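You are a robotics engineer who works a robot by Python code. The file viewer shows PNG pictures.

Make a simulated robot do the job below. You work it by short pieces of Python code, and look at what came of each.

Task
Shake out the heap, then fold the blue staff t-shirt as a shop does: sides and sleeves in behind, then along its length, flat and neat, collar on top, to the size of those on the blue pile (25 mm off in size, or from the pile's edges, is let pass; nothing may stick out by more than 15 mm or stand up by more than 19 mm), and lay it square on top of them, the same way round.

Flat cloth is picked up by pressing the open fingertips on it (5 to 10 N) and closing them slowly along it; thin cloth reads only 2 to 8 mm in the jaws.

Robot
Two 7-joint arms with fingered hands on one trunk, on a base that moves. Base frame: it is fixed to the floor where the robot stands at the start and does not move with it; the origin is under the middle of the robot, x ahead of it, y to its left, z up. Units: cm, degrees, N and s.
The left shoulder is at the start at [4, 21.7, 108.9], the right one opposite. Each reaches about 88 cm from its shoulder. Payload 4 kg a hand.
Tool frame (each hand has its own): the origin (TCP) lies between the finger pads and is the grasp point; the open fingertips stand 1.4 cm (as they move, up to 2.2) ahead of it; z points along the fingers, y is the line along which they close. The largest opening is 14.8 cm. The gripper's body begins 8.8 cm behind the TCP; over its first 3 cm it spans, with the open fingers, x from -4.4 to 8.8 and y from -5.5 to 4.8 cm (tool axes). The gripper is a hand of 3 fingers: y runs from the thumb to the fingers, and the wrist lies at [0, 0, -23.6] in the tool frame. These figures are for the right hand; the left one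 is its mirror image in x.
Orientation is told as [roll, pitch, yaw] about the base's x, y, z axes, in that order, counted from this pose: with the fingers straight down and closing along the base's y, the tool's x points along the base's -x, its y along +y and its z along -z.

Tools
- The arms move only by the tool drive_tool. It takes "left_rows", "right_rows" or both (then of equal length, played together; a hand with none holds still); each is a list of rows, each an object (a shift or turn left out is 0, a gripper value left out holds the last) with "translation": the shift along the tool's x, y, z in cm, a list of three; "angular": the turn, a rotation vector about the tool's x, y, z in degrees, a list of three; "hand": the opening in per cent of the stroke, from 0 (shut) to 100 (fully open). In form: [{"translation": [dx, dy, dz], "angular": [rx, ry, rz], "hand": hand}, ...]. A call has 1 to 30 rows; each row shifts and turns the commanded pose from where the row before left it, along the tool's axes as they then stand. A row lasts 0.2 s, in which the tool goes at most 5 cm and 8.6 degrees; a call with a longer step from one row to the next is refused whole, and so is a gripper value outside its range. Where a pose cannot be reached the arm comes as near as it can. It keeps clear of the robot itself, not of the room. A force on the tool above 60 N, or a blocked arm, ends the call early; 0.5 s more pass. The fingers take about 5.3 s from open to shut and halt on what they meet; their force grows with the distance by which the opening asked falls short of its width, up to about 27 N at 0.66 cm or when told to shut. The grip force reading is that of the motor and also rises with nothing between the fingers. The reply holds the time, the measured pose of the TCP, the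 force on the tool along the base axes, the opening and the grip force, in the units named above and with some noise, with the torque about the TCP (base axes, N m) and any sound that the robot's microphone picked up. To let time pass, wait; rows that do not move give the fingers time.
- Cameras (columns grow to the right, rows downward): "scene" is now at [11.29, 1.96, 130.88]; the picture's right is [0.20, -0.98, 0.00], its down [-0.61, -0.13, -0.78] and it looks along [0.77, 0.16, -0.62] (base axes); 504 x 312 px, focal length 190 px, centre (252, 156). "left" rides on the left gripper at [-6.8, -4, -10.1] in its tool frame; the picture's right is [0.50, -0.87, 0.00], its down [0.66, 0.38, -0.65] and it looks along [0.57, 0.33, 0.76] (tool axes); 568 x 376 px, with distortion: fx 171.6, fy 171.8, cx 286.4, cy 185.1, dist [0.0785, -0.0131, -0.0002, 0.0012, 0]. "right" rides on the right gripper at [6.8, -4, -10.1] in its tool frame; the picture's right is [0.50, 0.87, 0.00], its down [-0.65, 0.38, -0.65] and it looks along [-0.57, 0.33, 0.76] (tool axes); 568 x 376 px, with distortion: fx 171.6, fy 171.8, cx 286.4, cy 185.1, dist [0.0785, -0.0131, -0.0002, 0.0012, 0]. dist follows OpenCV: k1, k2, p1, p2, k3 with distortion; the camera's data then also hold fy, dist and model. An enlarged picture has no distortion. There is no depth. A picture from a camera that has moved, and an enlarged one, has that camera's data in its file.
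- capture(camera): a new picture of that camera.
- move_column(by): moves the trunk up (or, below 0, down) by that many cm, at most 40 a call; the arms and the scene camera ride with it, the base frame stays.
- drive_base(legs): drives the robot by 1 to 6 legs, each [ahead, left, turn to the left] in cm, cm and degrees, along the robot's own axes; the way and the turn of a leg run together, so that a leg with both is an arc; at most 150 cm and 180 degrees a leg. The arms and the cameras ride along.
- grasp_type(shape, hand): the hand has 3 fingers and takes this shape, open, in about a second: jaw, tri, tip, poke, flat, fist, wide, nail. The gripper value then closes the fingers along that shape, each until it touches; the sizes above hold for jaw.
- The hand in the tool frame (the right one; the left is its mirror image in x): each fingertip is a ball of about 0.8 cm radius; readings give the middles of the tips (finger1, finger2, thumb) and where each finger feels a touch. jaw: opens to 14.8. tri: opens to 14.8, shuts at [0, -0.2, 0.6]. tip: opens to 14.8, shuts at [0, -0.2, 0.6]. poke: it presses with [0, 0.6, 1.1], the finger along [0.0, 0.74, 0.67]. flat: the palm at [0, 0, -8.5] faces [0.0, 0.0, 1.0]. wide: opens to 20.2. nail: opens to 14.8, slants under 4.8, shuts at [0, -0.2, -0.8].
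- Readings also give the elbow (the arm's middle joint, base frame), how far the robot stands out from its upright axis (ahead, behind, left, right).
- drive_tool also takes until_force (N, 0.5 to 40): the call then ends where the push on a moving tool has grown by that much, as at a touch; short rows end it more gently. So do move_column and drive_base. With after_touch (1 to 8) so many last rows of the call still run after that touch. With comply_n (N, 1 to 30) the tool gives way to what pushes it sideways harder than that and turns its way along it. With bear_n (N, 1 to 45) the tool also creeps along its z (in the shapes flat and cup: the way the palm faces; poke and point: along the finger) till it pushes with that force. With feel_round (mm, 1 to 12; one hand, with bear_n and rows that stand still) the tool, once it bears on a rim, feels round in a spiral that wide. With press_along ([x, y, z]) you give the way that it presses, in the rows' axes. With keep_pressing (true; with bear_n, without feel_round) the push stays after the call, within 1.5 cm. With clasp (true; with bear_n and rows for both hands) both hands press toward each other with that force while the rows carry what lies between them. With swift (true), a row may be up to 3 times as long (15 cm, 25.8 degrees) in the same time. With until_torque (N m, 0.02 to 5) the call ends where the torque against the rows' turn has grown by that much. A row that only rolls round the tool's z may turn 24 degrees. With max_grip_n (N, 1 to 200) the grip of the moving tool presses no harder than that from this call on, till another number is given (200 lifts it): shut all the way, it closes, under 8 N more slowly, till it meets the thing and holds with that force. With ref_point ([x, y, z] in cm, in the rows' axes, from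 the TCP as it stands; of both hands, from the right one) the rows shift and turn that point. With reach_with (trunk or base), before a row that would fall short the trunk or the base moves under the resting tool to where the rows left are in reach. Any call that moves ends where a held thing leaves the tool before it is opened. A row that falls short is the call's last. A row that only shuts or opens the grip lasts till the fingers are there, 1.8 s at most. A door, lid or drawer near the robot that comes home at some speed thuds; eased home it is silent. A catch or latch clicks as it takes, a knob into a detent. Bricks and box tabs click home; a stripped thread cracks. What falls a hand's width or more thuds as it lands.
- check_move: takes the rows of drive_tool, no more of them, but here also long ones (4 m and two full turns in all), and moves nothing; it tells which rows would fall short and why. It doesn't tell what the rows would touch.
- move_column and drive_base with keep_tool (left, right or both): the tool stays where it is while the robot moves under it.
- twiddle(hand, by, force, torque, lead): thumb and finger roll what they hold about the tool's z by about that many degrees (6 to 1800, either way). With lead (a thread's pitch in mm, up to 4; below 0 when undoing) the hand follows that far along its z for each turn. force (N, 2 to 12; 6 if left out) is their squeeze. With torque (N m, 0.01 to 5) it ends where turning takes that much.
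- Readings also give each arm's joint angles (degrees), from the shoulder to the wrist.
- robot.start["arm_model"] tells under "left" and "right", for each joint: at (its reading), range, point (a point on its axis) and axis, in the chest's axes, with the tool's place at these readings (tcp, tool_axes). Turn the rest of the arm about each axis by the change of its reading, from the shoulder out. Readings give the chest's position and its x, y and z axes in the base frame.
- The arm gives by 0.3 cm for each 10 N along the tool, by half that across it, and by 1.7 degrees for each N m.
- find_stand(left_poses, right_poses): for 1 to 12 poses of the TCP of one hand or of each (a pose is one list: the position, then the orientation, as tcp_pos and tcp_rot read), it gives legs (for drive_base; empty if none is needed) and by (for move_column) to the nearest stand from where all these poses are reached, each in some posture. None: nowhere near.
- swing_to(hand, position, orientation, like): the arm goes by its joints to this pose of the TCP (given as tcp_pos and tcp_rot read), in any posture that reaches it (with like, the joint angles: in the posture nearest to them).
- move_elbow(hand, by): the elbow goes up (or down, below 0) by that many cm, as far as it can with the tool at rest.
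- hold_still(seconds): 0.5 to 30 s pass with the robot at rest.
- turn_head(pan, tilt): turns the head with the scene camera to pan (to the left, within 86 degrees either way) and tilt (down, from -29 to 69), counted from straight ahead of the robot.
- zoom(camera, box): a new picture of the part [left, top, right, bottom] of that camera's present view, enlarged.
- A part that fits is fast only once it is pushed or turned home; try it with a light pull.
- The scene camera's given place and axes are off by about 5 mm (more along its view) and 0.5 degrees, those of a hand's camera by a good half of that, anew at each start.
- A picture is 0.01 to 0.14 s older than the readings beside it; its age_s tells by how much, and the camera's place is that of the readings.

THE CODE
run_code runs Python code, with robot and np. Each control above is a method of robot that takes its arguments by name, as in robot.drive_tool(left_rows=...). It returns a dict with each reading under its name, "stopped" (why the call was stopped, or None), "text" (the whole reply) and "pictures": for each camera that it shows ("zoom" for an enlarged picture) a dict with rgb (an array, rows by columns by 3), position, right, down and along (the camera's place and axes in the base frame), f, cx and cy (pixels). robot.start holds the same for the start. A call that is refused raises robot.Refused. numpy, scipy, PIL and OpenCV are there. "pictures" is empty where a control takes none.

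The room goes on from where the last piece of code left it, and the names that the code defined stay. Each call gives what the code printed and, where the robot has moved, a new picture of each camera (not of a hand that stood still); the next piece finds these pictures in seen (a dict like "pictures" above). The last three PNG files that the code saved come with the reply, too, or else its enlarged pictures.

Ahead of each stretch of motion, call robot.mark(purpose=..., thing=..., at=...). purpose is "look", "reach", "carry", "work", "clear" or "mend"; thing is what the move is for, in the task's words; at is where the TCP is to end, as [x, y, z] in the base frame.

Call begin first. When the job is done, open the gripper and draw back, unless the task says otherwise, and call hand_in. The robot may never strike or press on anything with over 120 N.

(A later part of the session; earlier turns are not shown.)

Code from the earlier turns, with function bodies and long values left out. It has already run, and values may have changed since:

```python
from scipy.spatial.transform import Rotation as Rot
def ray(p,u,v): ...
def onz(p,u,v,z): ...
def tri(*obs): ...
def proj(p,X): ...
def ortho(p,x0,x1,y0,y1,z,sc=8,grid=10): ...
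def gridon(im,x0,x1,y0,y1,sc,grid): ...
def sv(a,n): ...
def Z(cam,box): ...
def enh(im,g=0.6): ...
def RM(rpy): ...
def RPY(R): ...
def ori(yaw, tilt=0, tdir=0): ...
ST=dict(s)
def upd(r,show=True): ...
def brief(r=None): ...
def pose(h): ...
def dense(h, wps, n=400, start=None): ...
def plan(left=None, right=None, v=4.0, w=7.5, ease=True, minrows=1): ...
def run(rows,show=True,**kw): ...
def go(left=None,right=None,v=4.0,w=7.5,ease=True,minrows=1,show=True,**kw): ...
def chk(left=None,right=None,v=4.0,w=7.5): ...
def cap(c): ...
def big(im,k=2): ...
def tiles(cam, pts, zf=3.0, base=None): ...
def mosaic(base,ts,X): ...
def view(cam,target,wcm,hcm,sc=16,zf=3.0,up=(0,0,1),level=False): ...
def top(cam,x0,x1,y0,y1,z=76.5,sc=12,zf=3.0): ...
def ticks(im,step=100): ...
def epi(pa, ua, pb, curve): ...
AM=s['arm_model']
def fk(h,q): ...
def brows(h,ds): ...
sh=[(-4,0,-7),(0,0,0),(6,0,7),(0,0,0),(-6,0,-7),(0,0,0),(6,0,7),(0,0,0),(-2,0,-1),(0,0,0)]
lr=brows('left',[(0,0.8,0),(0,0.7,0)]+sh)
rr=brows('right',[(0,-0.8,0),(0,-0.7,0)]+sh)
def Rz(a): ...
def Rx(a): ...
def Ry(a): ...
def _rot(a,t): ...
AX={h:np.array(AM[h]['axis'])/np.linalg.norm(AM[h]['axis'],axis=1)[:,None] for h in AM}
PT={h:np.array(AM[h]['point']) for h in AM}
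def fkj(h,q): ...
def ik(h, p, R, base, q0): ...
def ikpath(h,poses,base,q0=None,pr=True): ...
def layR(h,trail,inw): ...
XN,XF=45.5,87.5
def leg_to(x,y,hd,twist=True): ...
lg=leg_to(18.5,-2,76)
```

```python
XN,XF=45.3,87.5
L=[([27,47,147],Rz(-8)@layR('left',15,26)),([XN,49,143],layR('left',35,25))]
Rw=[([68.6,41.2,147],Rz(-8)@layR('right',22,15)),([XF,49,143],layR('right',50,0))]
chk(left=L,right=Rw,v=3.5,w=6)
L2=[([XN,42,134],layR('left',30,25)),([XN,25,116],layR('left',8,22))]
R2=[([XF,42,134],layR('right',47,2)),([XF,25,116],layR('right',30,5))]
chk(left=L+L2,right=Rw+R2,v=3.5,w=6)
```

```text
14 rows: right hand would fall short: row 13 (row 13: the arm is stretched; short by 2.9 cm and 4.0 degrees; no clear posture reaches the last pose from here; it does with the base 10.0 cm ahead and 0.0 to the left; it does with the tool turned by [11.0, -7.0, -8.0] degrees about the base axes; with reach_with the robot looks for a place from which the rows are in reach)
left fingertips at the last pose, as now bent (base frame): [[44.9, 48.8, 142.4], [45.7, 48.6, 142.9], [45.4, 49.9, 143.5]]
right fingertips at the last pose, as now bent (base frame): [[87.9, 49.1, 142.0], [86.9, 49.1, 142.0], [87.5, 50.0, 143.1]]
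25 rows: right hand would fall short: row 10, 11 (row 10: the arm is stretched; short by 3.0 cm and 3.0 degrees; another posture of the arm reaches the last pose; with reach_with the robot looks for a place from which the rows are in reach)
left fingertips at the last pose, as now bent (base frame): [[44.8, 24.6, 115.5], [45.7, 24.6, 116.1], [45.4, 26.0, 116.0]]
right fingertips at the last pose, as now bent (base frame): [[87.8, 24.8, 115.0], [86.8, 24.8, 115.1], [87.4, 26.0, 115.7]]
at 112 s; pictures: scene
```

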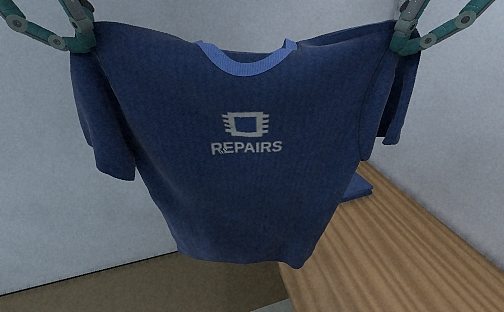

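```python
L=[([27,47,146],Rz(-8)@layR('left',15,26)),([XN,48.5,141.5],layR('left',38,25))]
Rw=[([68.6,41.2,146],Rz(-8)@layR('right',25,10)),([XF,48.5,141.5],layR('right',58,-9))]
r=chk(left=L,right=Rw,v=3.5,w=6)
if 'every row' in r['text']:
    go(left=L,right=Rw,v=3.5,w=6)
    upd(robot.turn_head(pan=-42,tilt=46),False)
```

```text
14 rows: every row is in reach
left fingertips at the last pose, as now bent (base frame): [[44.9, 48.4, 140.9], [45.7, 48.1, 141.4], [45.4, 49.4, 142.0]]
right fingertips at the last pose, as now bent (base frame): [[88.0, 48.7, 140.6], [87.0, 48.9, 140.5], [87.6, 49.5, 141.8]]
t 116.0 stopped: None base [18.29, -2.31, 74.0] chest z 128.84
  left [45.37, 48.5, 141.49] [-40.7, 19.6, 163.9] F [1.6, 0.5, -1.0] gap 1.67 gf 27.6 q [121, 2, -76, 78, -133, 104, 54]
  right [87.52, 48.55, 141.51] [-58.3, 4.6, 172.3] F [0.5, -2.6, -2.6] gap 0.0 gf 26.8 q [119, 57, -87, 57, -107, 74, -32]
at 118 s; pictures: scene, right, left
```

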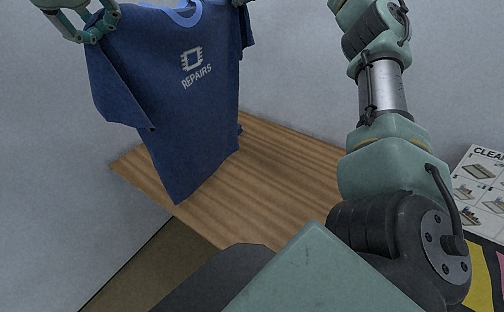

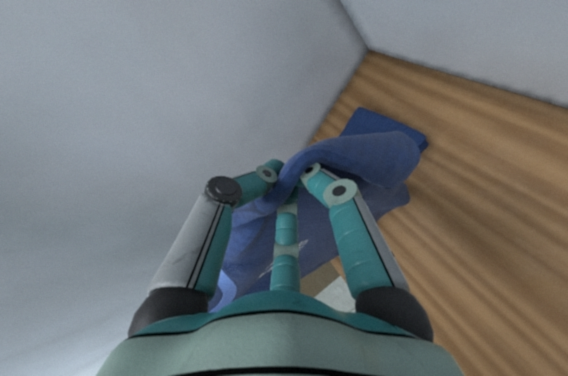

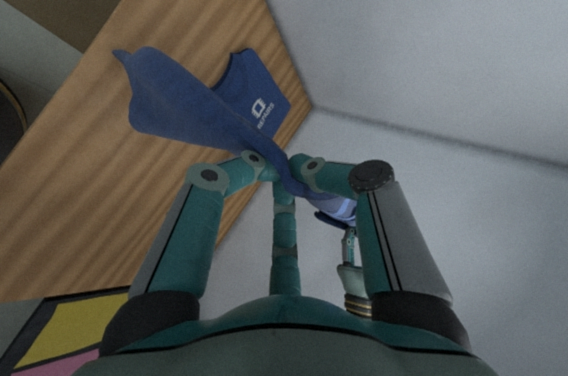

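```python
S=seen
print(tri((S['scene'],238,150),(S['right'],409,199)))
for uv in [(175,205),(205,178),(238,150)]:
    o,d=ray(S['scene'],*uv); print([o+d*(zz-o[2])/d[2] for zz in (78,81,84)])
V1=view('scene',[66,50,112],70,76,sc=12,zf=2,up=(0,0,1),level=True); sv(ticks(enh(V1['rgb'],.6)),'a.png')
L2=[([XN,43,135],layR('left',32,25)),([XN,24,116],layR('left',8,22))]
R2=[([XF,43,135],layR('right',52,-5)),([XF,24,116],layR('right',30,3))]
chk(left=L2,right=R2,v=3,w=6)
```

```text
(array([83.14, 48.54, 79.92]), [0.15, 0.15])
[array([43.62, 53.34, 78.  ]), array([42.9 , 51.31, 81.  ]), array([42.19, 49.28, 84.  ])]
[array([60.96, 52.23, 78.  ]), array([59.52, 50.25, 81.  ]), array([58.09, 48.26, 84.  ])]
[array([84.64, 49.89, 78.  ]), array([82.21, 48.  , 81.  ]), array([79.79, 46.11, 84.  ])]
14 rows: every row is in reach
left fingertips at the last pose, as now bent (base frame): [[44.8, 23.6, 115.5], [45.6, 23.6, 116.0], [45.3, 25.1, 115.9]]
right fingertips at the last pose, as now bent (base frame): [[87.9, 23.8, 115.0], [86.9, 23.8, 115.1], [87.5, 25.0, 115.7]]
at 118 s; pictures: scene, a.png
```

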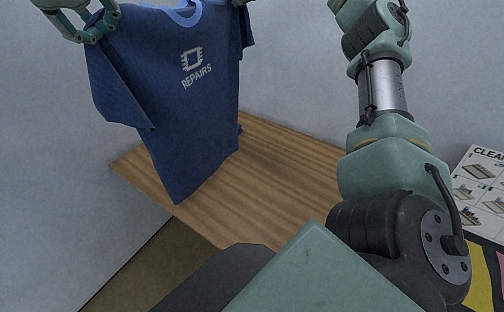

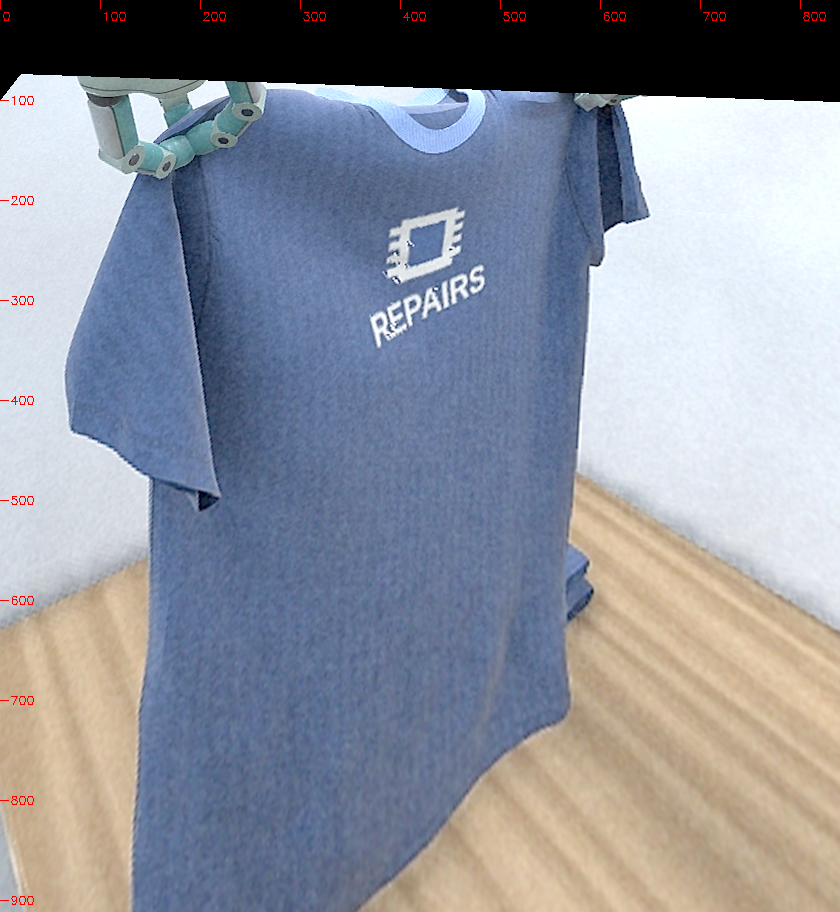

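```python
XN,XF=46.3,88.5
L2=[([45.8,46.5,137.5],layR('left',35,25)),([XN,39,132],layR('left',28,25)),([XN,23,116],layR('left',8,22))]
R2=[([88.0,46.5,137.5],layR('right',55,-8)),([XF,39,132],layR('right',49,-4)),([XF,23,116],layR('right',30,3))]
r=chk(left=L2,right=R2,v=2.6,w=6)
robot.mark(purpose='carry',thing='blue staff t-shirt: lay it face down on the table',at=[XN,23,116])
if 'every row' in r['text']: go(left=L2,right=R2,v=2.6,w=6)
```

```text
16 rows: every row is in reach
left fingertips at the last pose, as now bent (base frame): [[45.8, 22.6, 115.4], [46.6, 22.7, 116.0], [46.3, 24.1, 115.9]]
right fingertips at the last pose, as now bent (base frame): [[88.9, 22.8, 115.0], [87.9, 22.8, 115.1], [88.5, 24.0, 115.8]]
t 121.7 stopped: None base [18.29, -2.31, 74.0] chest z 128.95
  left [46.2, 23.02, 115.95] [-8.6, 21.8, 176.7] F [1.7, 0.5, -0.5] gap 1.57 gf 27.3 q [94, -10, -76, 114, -139, 111, 101]
  right [88.53, 23.0, 115.99] [-30.3, -2.3, -178.5] F [0.2, -0.7, -1.1] gap 0.0 gf 26.8 q [108, 92, -93, 86, -106, 94, -51]
at 122 s; pictures: scene, right, left
```

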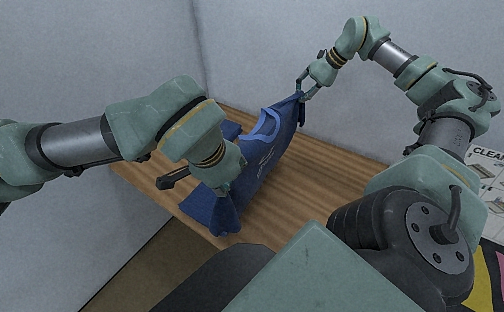

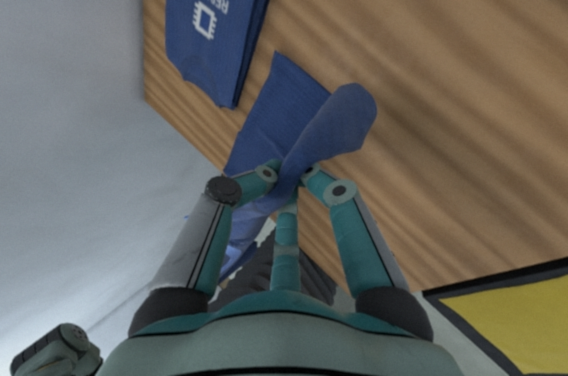

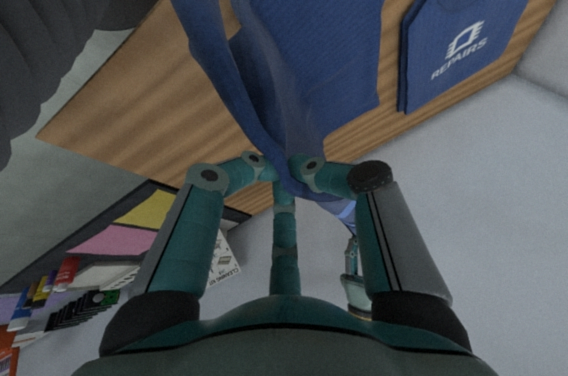

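```python
def topg(cam,x0,x1,y0,y1,z=76.5,sc=12,zf=3.0,grid=5,g=.7): return gridon(enh(top(cam,x0,x1,y0,y1,z,sc,zf),g),x0,x1,y0,y1,sc,grid)
sv(np.hstack([topg('right',35,100,15,65,zf=2),topg('left',35,100,15,65,zf=2)]),'a.png')
```

```text
at 123 s; pictures: a.png
```

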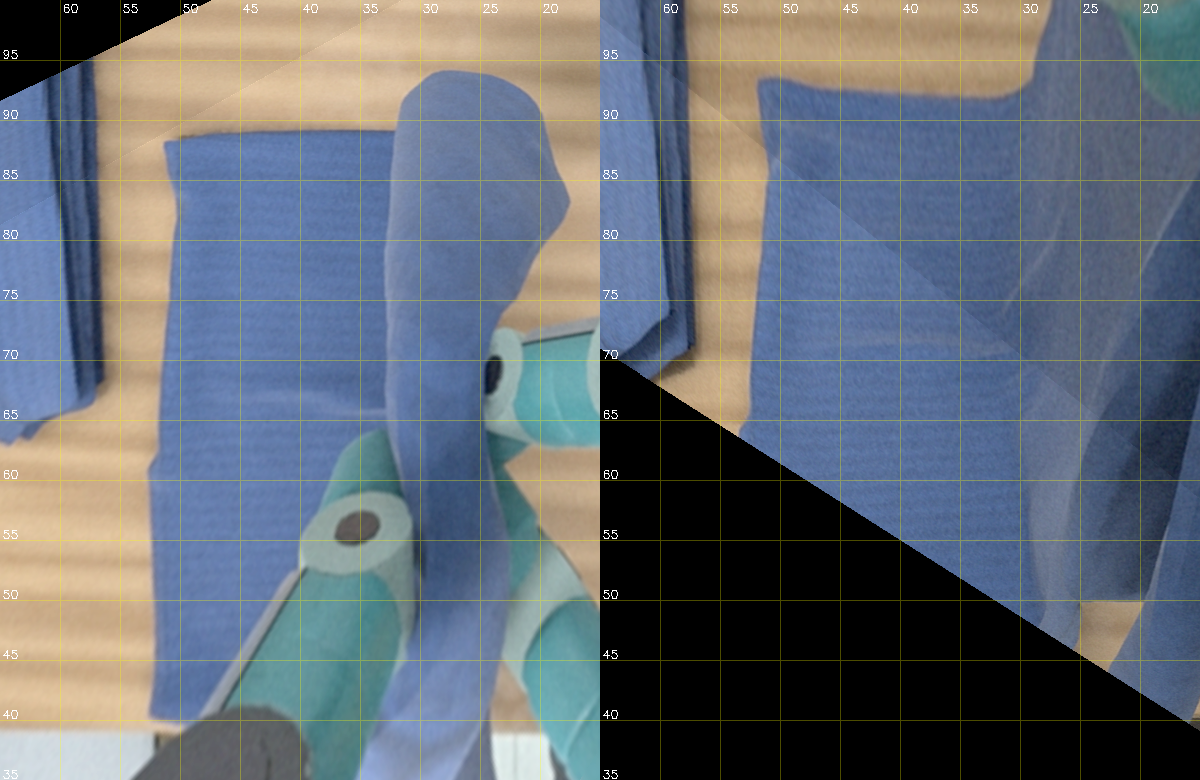

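```python
for b in [(19,-35,78,129),(19,-35,78,112),(19,-36,78,112)]:
    print(b)
    ikpath('left',[([XN,15,116],layR('left',8,22)),([XN+.5,3,98],layR('left',20,12)),([XN+.5,-12,78.5],layR('left',10,3))],b)
    ikpath('right',[([XF,15,116],layR('right',30,3)),([XF+.5,3,98],layR('right',40,5)),([XF+.5,-12,78.5],layR('right',35,10))],b)
```

```text
(19, -35, 78, 129)
l [ 46.3  15.  116. ] err 0.0 reach 55.3 clear 8.3 [  94   -2  -80   74 -123   93   59]
l [46.8  3.  98. ] err 0.0 reach 49.2 clear 6.5 [  86  -13 -104   93 -146   92   94]
l [ 46.8 -12.   78.5] err 6.0 reach 55.0 clear -3.2 [  58  -20 -116   75 -153   91   98]
r [ 88.5  15.  116. ] err 0.0 reach 62.6 clear 20.3 [101  56 -96  39 -95  85 -56]
r [89.  3. 98.] err 0.0 reach 56.7 clear 22.4 [ 68  80 -89  69 -64  45 -59]
r [ 89.  -12.   78.5] err 0.0 reach 61.6 clear 19.7 [  31   72  -86   46  -17   50 -111]
(19, -35, 78, 112)
l [ 46.3  15.  116. ] err 0.0 reach 60.3 clear 5.6 [ 113   -7  -76   53 -114  107   42]
l [46.8  3.  98. ] err 0.0 reach 48.9 clear 6.1 [ 104  -11  -90   93 -130  101   85]
l [ 46.8 -12.   78.5] err 5.8 reach 48.8 clear 3.4 [  83  -20 -105   94 -137  100  104]
r [ 88.5  15.  116. ] err 1.7 reach 64.3 clear 17.7 [ 121   45 -108   22  -97  104  -68]
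r [89.  3. 98.] err 0.0 reach 55.3 clear 23.9 [ 107   84 -102   74  -88   72  -49]
r [ 89.  -12.   78.5] err 0.0 reach 54.9 clear 23.4 [  91   95 -121   75  -54   52  -77]
(19, -36, 78, 112)
l [ 46.3  15.  116. ] err 0.0 reach 60.9 clear 5.4 [ 113   -8  -76   50 -114  107   39]
l [46.8  3.  98. ] err 0.0 reach 49.3 clear 6.2 [ 104  -11  -91   92 -130  101   83]
l [ 46.8 -12.   78.5] err 5.1 reach 49.1 clear 3.8 [  84  -20 -105   93 -136   99  103]
r [ 88.5  15.  116. ] err 2.2 reach 64.3 clear 17.6 [ 120   45 -108   22  -97  102  -67]
r [89.  3. 98.] err 0.0 reach 55.7 clear 23.9 [ 106   82 -102   72  -87   71  -49]
r [ 89.  -12.   78.5] err 0.0 reach 55.1 clear 23.5 [  88   94 -119   74  -53   51  -76]
at 123 s; pictures: none, as the robot has not moved
```

```python
robot.mark(purpose='carry',thing='blue staff t-shirt: lay it face down on the table',at=[46.8,1,99])
def leg_d(dx,dy,dh=0):
    bx,by,bh=ST['robot x, y, heading']; return leg_to(bx+dx,by+dy,bh+dh)
upd(robot.drive_base(legs=[leg_d(0.3,-8)]))
upd(robot.move_column(by=-17))
upd(robot.drive_base(legs=[leg_d(0.2,-14)]))
```

```text
t 124.7 stopped: None base [18.67, -9.66, 74.1] chest z 128.94
  left [46.56, 15.62, 115.88] [-8.5, 21.6, 177.2] F [1.2, 0.2, -0.6] gap 1.57 gf 27.3 q [95, -10, -76, 113, -139, 112, 101]
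  right [88.85, 15.64, 115.9] [-29.9, -2.4, -178.5] F [1.2, -1.6, -2.4] gap 0.0 gf 26.7 q [108, 92, -93, 85, -106, 94, -51]
t 127.7 stopped: None base [18.68, -9.68, 74.1] chest z 111.87
  left [46.61, 15.34, 98.96] [-8.7, 21.6, 177.0] F [1.3, 0.2, -0.2] gap 1.57 gf 26.8 q [95, -10, -76, 113, -139, 112, 101]
  right [88.92, 15.29, 99.05] [-30.1, -2.4, -178.6] F [0.6, -1.9, -0.8] gap 0.0 gf 27.1 q [106, 92, -91, 85, -106, 94, -51]
t 129.8 stopped: None base [19.11, -23.65, 74.2] chest z 111.91
  left [46.67, 1.43, 98.87] [-8.8, 21.6, 177.2] F [1.0, 0.4, -0.5] gap 1.57 gf 27.4 q [95, -10, -77, 113, -139, 111, 101]
  right [88.95, 1.59, 98.93] [-30.2, -2.4, -178.3] F [0.8, -1.1, -1.1] gap 0.0 gf 26.6 q [106, 92, -91, 85, -106, 93, -51]
at 130 s; pictures: scene, right, left
```

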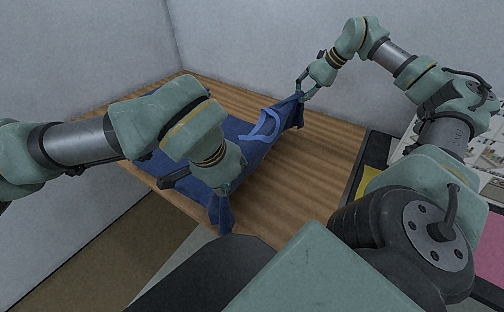

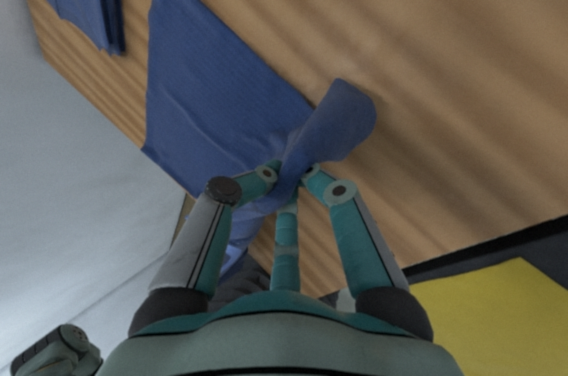

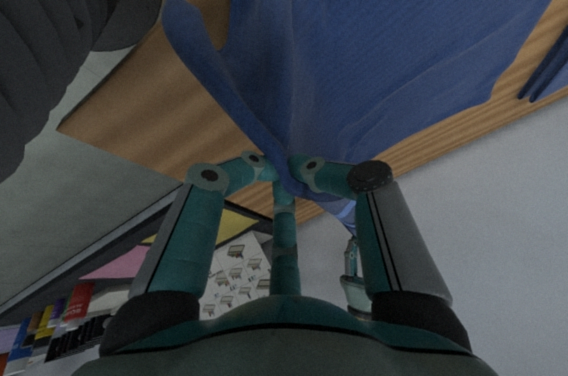

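```python
upd(robot.drive_base(legs=[leg_d(0.0,-23,2)],keep_tool='both'))
sv(np.hstack([topg('right',35,105,-15,60,z=77.5,sc=8,zf=2),topg('scene',35,105,-15,60,z=77.5,sc=8,zf=2)]),'a.png')
V1=view('scene',[68,2,86],70,40,sc=16,zf=2.5); sv(ticks(enh(V1['rgb'],.6)),'b.png')
```

```text
t 136.4 stopped: stopped in leg 1: the robot was blocked (no touch is felt but through what it carries); the commanded pose is now the measured one base [19.27, -24.54, 74.4] chest z 111.91
  left [46.67, 1.34, 98.83] [-8.7, 21.6, 177.4] F [1.3, 0.1, -1.2] gap 1.57 gf 26.6 q [95, -10, -77, 113, -139, 111, 100]
  right [88.88, 1.56, 98.88] [-30.1, -2.4, -178.2] F [0.5, -1.0, -2.4] gap 0.0 gf 27.3 q [106, 91, -91, 85, -106, 93, -51]
at 137 s; pictures: scene, a.png, b.png
```

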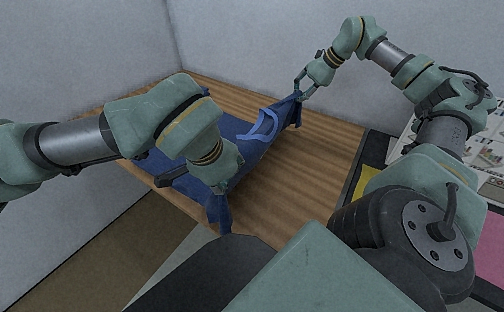

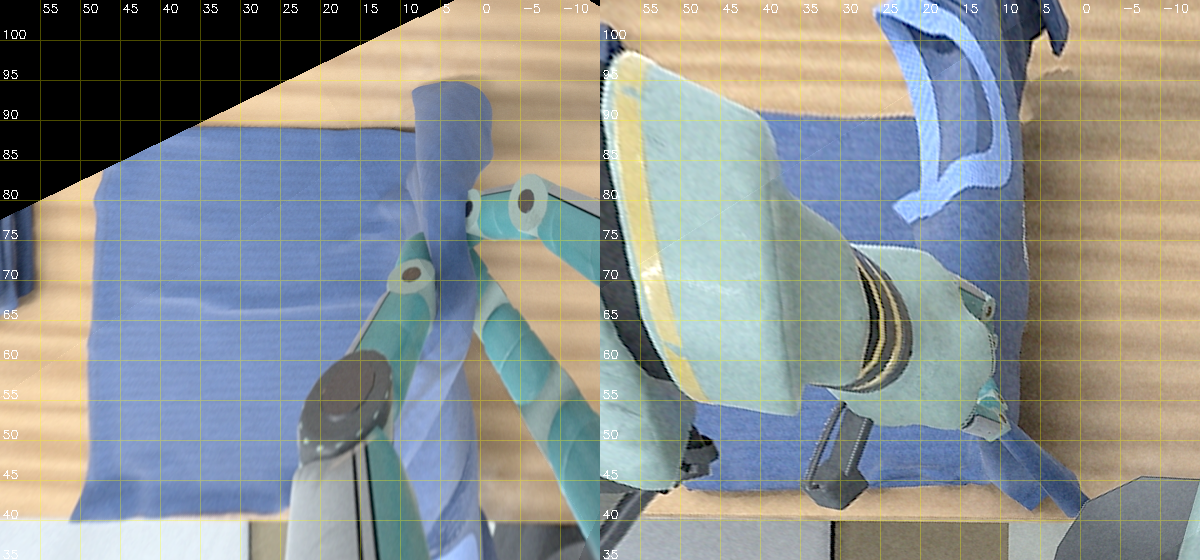

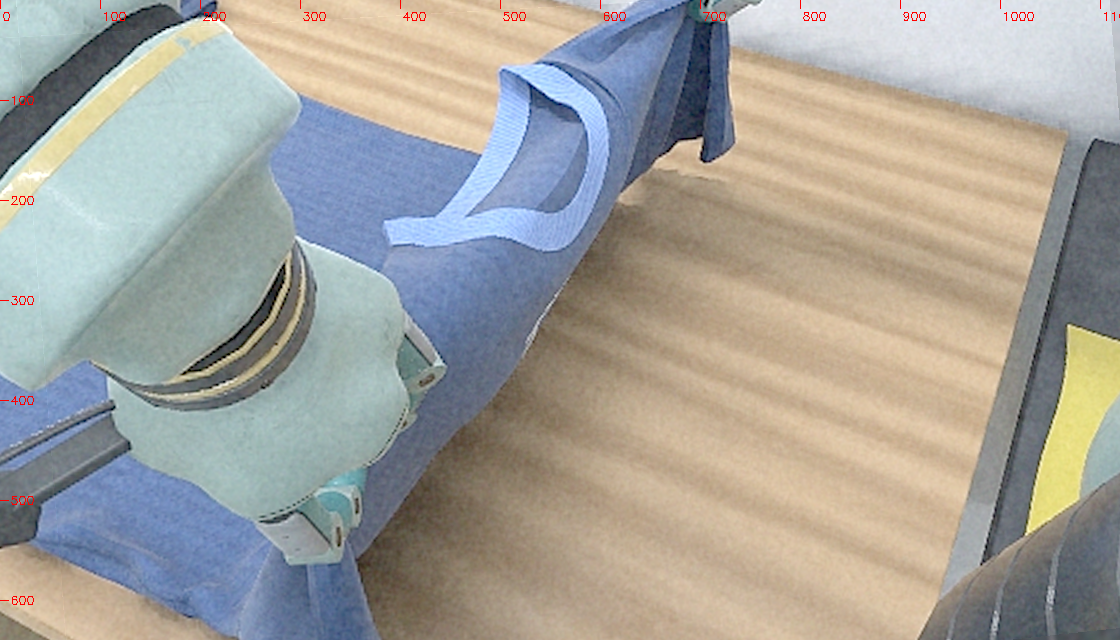

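```python
print(ST['text'])
a=Z('left',[0,0,260,190]); sv(big(enh(a['rgb'],.55)),'a.png')
b=Z('scene',[130,180,330,312]); sv(big(enh(b['rgb'],.55)),'b.png')
c=Z('right',[170,190,420,330]); sv(big(enh(c['rgb'],.55)),'c.png')
```

```text
time: 136.4
left_tcp_pos: [46.67, 1.34, 98.83]
left_tcp_rot: [-8.7, 21.6, 177.4]
left_force: [1.3, 0.1, -1.2]
left_wrist_torque: [0.03, 0.13, 0.0]
left_finger_gap: 1.57
left_finger_force: 26.6
left_shape: jaw
left_fingertips: [[-0.58, 0.56, 0.16], [0.36, 0.35, -0.03], [0.01, -0.89, 0.29]]
left_joint angles: [94.6, -9.5, -76.7, 112.6, -138.7, 110.9, 100.1]
left_elbow: [17.4, 16.6, 115.5]
right_tcp_pos: [88.88, 1.56, 98.88]
right_tcp_rot: [-30.1, -2.4, -178.2]
right_force: [0.5, -1.0, -2.4]
right_wrist_torque: [0.33, 0.09, 0.08]
right_finger_gap: 0.0
right_finger_force: 27.3
right_shape: jaw
right_fingertips: [[0.43, 0.66, 0.72], [-0.57, 0.72, 0.73], [-0.08, -0.65, 0.71]]
right_joint angles: [105.7, 90.8, -90.9, 84.7, -105.6, 92.9, -50.6]
right_elbow: [76.8, -34.3, 112.6]
the trunk leant on something, up to 20 N
trunk travel left (down, up): [-29.0, 21.6]
robot x, y, heading: [19.27, -24.54, 74.4]
stands out: [47.0, 28.0, 28.0, 71.0]
chest position: [19.44, -24.49, 111.91]
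chest axes: [[0.27, 0.9628, -0.0034], [-0.9628, 0.27, 0.0029], [0.0037, 0.0024, 1.0]]
head pan, tilt: [-41.9, 45.9]
stops so far: 1
stopped in leg 1: the robot was blocked (no touch is felt but through what it carries); the commanded pose is now the measured one
at 137 s; pictures: a.png, b.png, c.png
```

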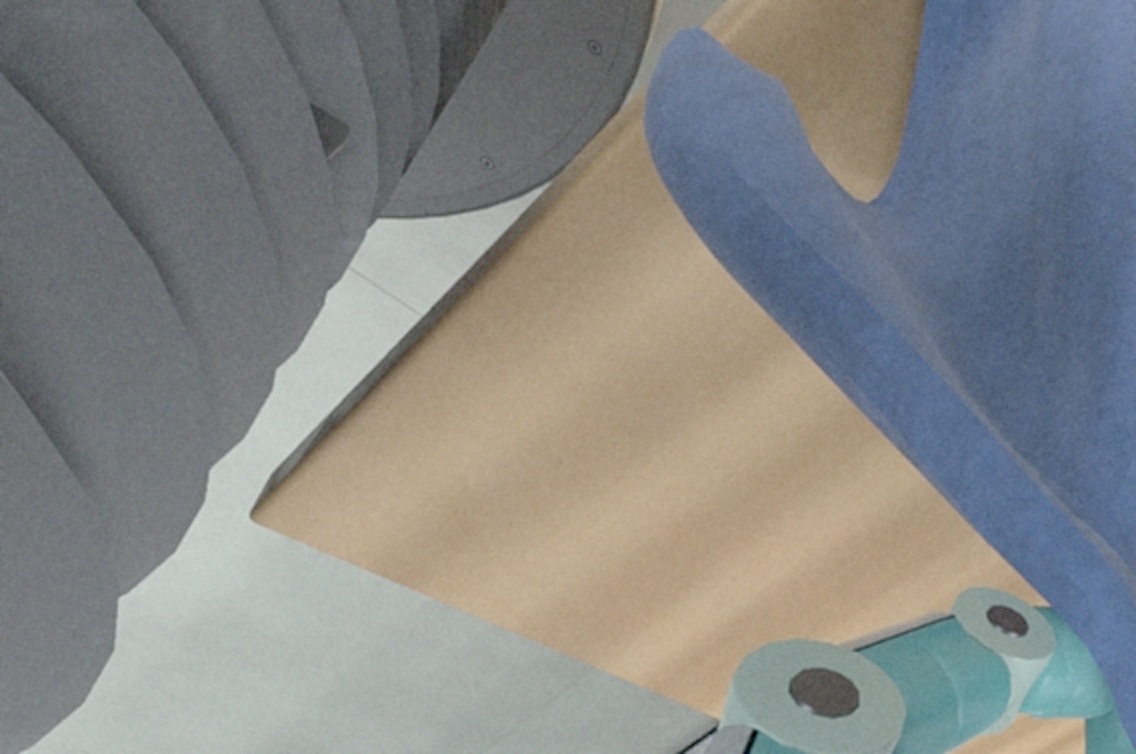

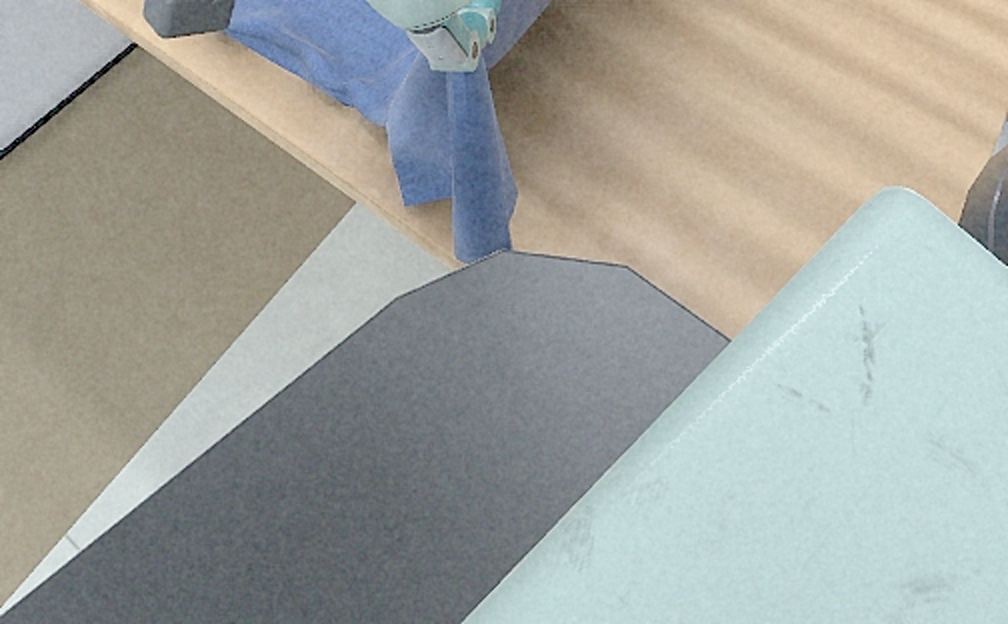

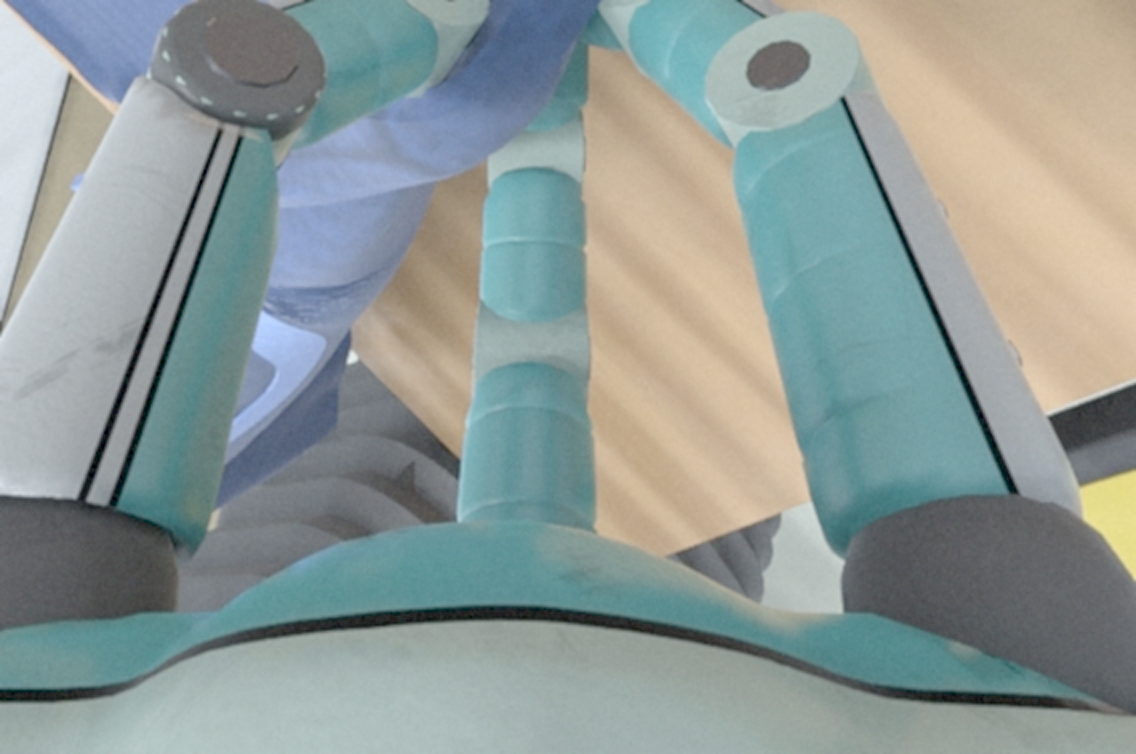

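```python
robot.mark(purpose='mend',thing='trunk: step clear of the table edge',at=[46.7,1.3,98.8])
r=upd(robot.drive_base(legs=[leg_d(-2.4,-0.5),leg_d(0,-18)],keep_tool='both')); print(r['text'][-420:])
```

```text
t 142.3 stopped: None base [16.59, -43.53, 74.6] chest z 111.91
  left [46.58, 1.02, 98.75] [-8.7, 21.6, 177.4] F [0.9, -0.3, -0.3] gap 1.57 gf 27.1 q [93, -1, -78, 84, -130, 99, 70]
  right [88.9, 1.28, 98.91] [-30.1, -2.4, -178.2] F [0.8, -1.1, -1.4] gap 0.0 gf 26.6 q [99, 58, -89, 42, -101, 89, -60]
-0.08, -0.65, 0.71]]
right_joint angles: [99.1, 58.0, -89.4, 42.0, -100.7, 89.3, -60.4]
right_elbow: [72.6, -32.7, 115.5]
trunk travel left (down, up): [-29.0, 21.6]
robot x, y, heading: [16.59, -43.53, 74.6]
stands out: [66.0, 28.0, 28.0, 68.0]
chest position: [16.98, -43.12, 111.91]
chest axes: [[0.2702, 0.9628, -0.0049], [-0.9628, 0.2702, 0.0026], [0.0038, 0.004, 1.0]]
head pan, tilt: [-41.9, 45.9]
stops so far: 1
at 143 s; pictures: scene, left
```

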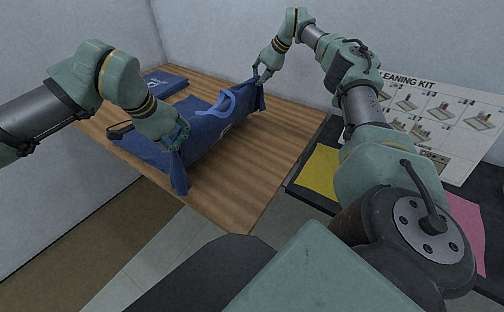

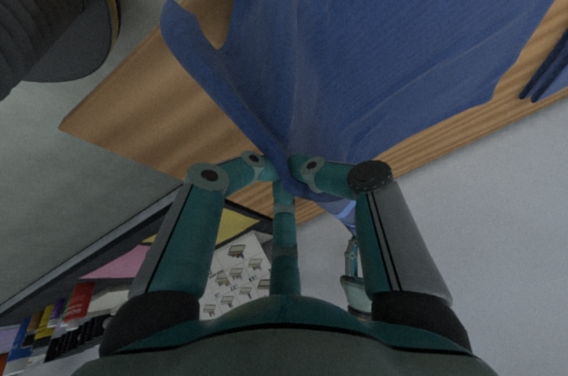

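```python
def curbase(): return tuple(ST['robot x, y, heading'])+(ST['chest position'][2],)
XN,XF=46.5,89.0
for tl,iw in[(15,8),(25,0),(35,-10)]:
    ikpath('left',[([XN,-6,89],layR('left',tl,12)),([XN,-12.5,80],layR('left',tl,iw))],curbase())
ikpath('right',[([XF,-6,89],layR('right',45,5)),([XF,-12.5,80],layR('right',55,8))],curbase())
L2=[([XN,-6.5,89],layR('left',18,14)),([XN,-12,81],layR('left',22,3))]
R2=[([XF,-6.5,89],layR('right',43,5)),([XF,-12,81],layR('right',52,8))]
r=chk(left=L2,right=R2,v=2.2,w=6)
```

```text
l [46.5 -6.  89. ] err 0.0 reach 49.8 clear 6.9 [  92  -10  -94   91 -137   98   87]
l [ 46.5 -12.5  80. ] err 0.0 reach 49.7 clear 5.7 [  86  -18 -104   91 -140   96   99]
l [46.5 -6.  89. ] err 0.0 reach 48.3 clear 6.4 [  95  -13  -99   95 -144  100   94]
l [ 46.5 -12.5  80. ] err 7.0 reach 51.6 clear 5.5 [  89  -20 -110   86 -142  105   99]
l [46.5 -6.  89. ] err 0.0 reach 47.2 clear 5.7 [  98  -17 -105   98 -151  103  100]
l [ 46.5 -12.5  80. ] err 15.3 reach 54.1 clear 5.5 [  87  -20 -113   78 -150  123   92]
r [89. -6. 89.] err 0.0 reach 57.5 clear 22.4 [ 71  79 -78  66 -72  57 -61]
r [ 89.  -12.5  80. ] err 0.0 reach 58.4 clear 22.1 [  43   82  -74   62  -23   48 -103]
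12 rows: every row is in reach
left fingertips at the last pose, as now bent (base frame): [[45.9, -12.3, 80.6], [46.9, -12.3, 80.9], [46.5, -11.0, 81.0]]
right fingertips at the last pose, as now bent (base frame): [[89.3, -11.9, 80.0], [88.3, -12.0, 80.1], [88.9, -11.0, 81.2]]
at 144 s; pictures: scene
```

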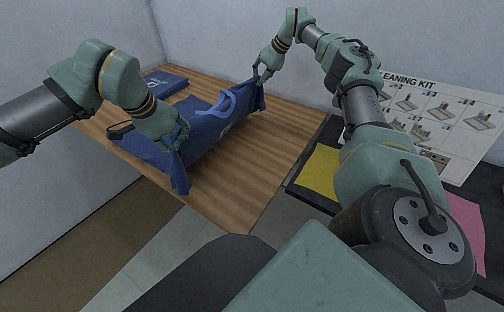

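```python
robot.mark(purpose='carry',thing='blue staff t-shirt: lay it face down on the table',at=[XN,-12,81])
go(left=L2,right=R2,v=2.2,w=6)
V1=view('scene',[68,0,79],70,44,sc=16,zf=2.5); sv(ticks(enh(V1['rgb'],.6)),'b.png')
sv(topg('scene',30,110,-30,60,z=77.5,sc=10,zf=2.5),'a.png')
```

```text
t 146.8 stopped: None base [16.59, -43.52, 74.6] chest z 111.91
  left [46.46, -12.0, 81.06] [-21.9, 2.7, 178.8] F [0.1, 0.4, 0.4] gap 1.57 gf 27.4 q [86, -22, -103, 89, -148, 108, 94]
  right [88.93, -12.04, 80.96] [-52.0, -4.9, -173.7] F [1.0, -2.0, -2.1] gap 0.0 gf 27.0 q [49, 83, -75, 65, -34, 47, -92]
at 148 s; pictures: scene, right, left, b.png, a.png
```

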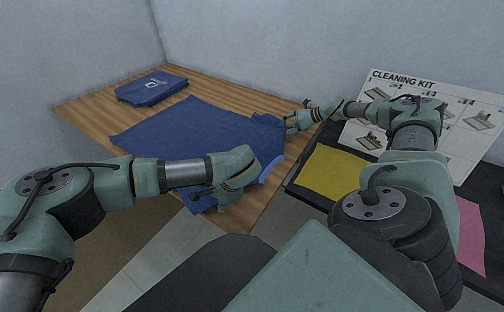

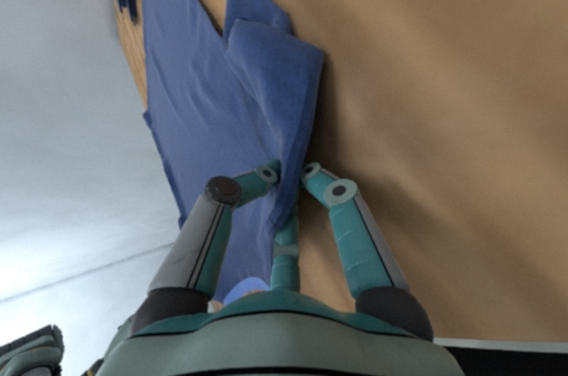

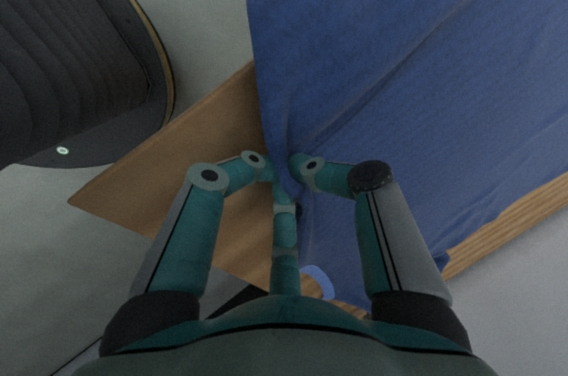

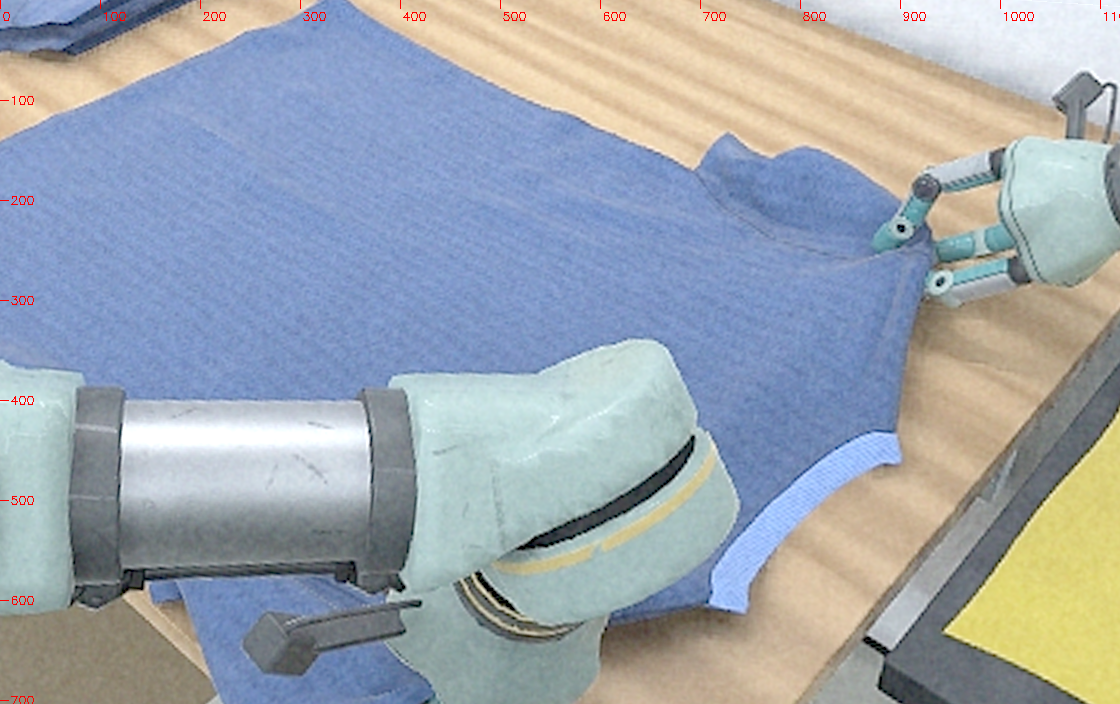

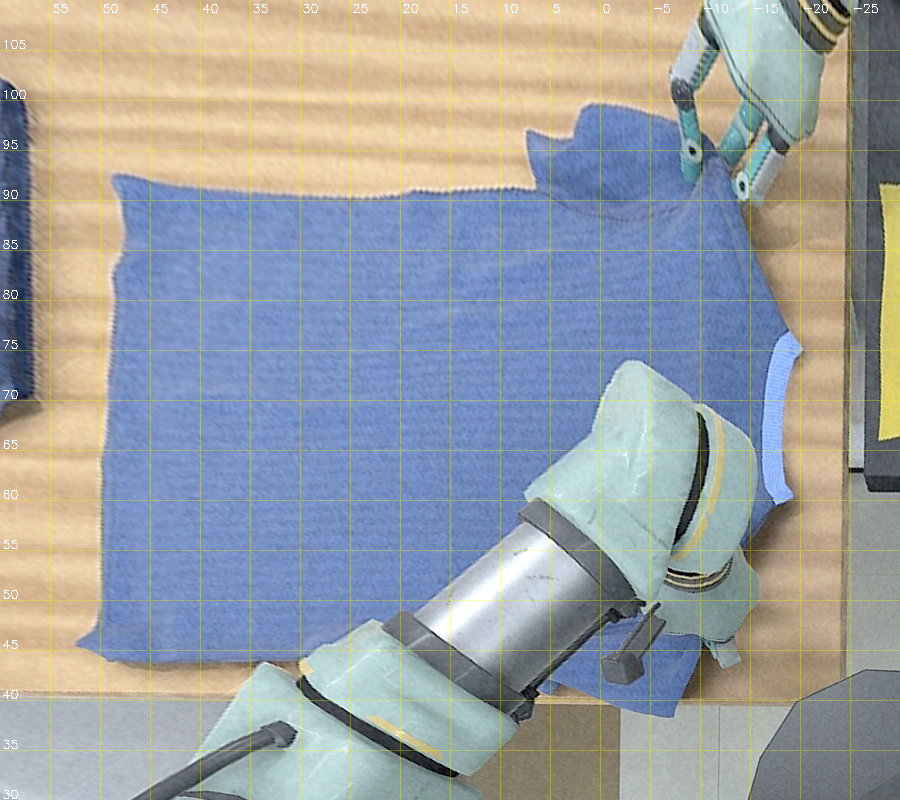

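```python
RLl=layR('left',20,4); RRr=layR('right',52,8)
robot.mark(purpose='clear',thing='blue staff t-shirt',at=[46.3,-12.5,92])
rows=plan(left=[([46.3,-12.7,78.9],RLl)],right=[([89.2,-12.7,79.0],RRr)],v=1.5,ease=False)
for k in rows: rows[k]+=[{'hand':24}]
run(rows)
L=[([46.3,-14,82.5],layR('left',14,6)),([46,-10,96],layR('left',0,15))]
Rw=[([89.6,-16,81.5],RRr),([91,-15,94],layR('right',30,-5))]
r=chk(left=L,right=Rw,v=3)
go(left=L,right=Rw,v=3)
```

```text
t 149.5 stopped: None base [16.59, -43.52, 74.6] chest z 111.93
  left [46.34, -12.7, 79.72] [-20.3, 4.1, 178.8] F [1.2, 2.6, 21.8] gap 3.78 gf 0.0 q [84, -22, -104, 89, -148, 107, 95]
  right [89.09, -12.58, 79.88] [-53.2, -4.5, -173.7] F [-1.0, -2.1, 14.4] gap 3.89 gf 0.0 q [45, 81, -74, 62, -29, 48, -99]
8 rows: every row is in reach
left fingertips at the last pose, as now bent (base frame): [[44.2, -10.9, 94.2], [48.6, -11.1, 95.1], [46.3, -7.3, 94.5]]
right fingertips at the last pose, as now bent (base frame): [[93.6, -15.5, 92.6], [88.9, -15.6, 91.9], [91.3, -12.4, 94.0]]
t 151.9 stopped: None base [16.59, -43.52, 74.6] chest z 112.12
  left [46.07, -9.92, 95.15] [0.0, 14.5, 179.8] F [0.7, -0.1, -0.4] gap 3.62 gf 0.1 q [90, -7, -78, 92, -130, 107, 80]
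  right [91.18, -14.99, 93.18] [-29.5, 4.0, 177.4] F [0.9, -1.3, -1.1] gap 3.53 gf 0.1 q [65, 87, -60, 79, -107, 78, -46]
at 152 s; pictures: scene, right, left
```

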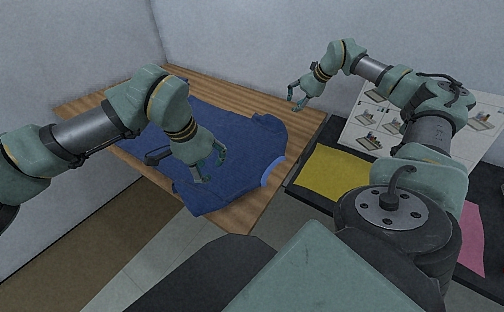

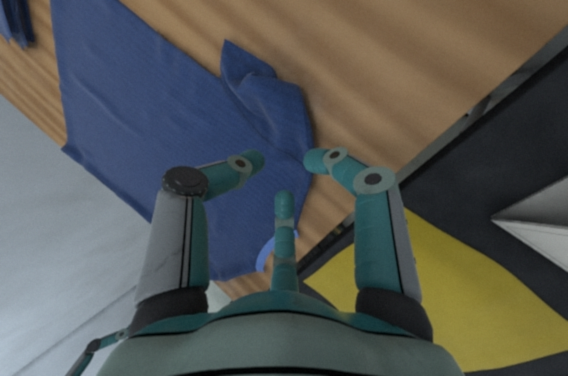

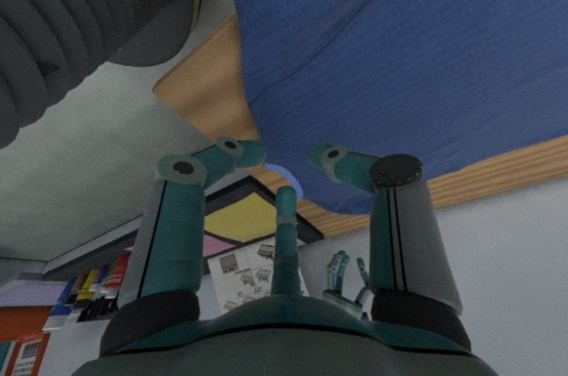

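```python
SL=dict(seen)
A=view('right',[93,-3,78.5],24,26,sc=34,zf=4,up=(1,0,0)); B=view('scene',[93,-3,78.5],24,26,sc=34,zf=6)
sv(np.hstack([ticks(enh(A['rgb'],.6)),ticks(enh(B['rgb'],.6))]),'a.png')
C=view('left',[41,-24,77.5],8,8,sc=50,zf=6); D=view('scene',[41,-24,77.5],8,8,sc=50,zf=6); E=view('right',[41,-24,77.5],8,8,sc=50,zf=6)
F=view('scene',[44,-3,78],24,20,sc=30,zf=4)
sv(np.hstack([ticks(enh(C['rgb'],.6)),ticks(enh(D['rgb'],.6)),ticks(enh(E['rgb'],.6))]),'b.png'); sv(ticks(enh(F['rgb'],.6)),'c.png')
```

```text
at 152 s; pictures: a.png, b.png, c.png
```

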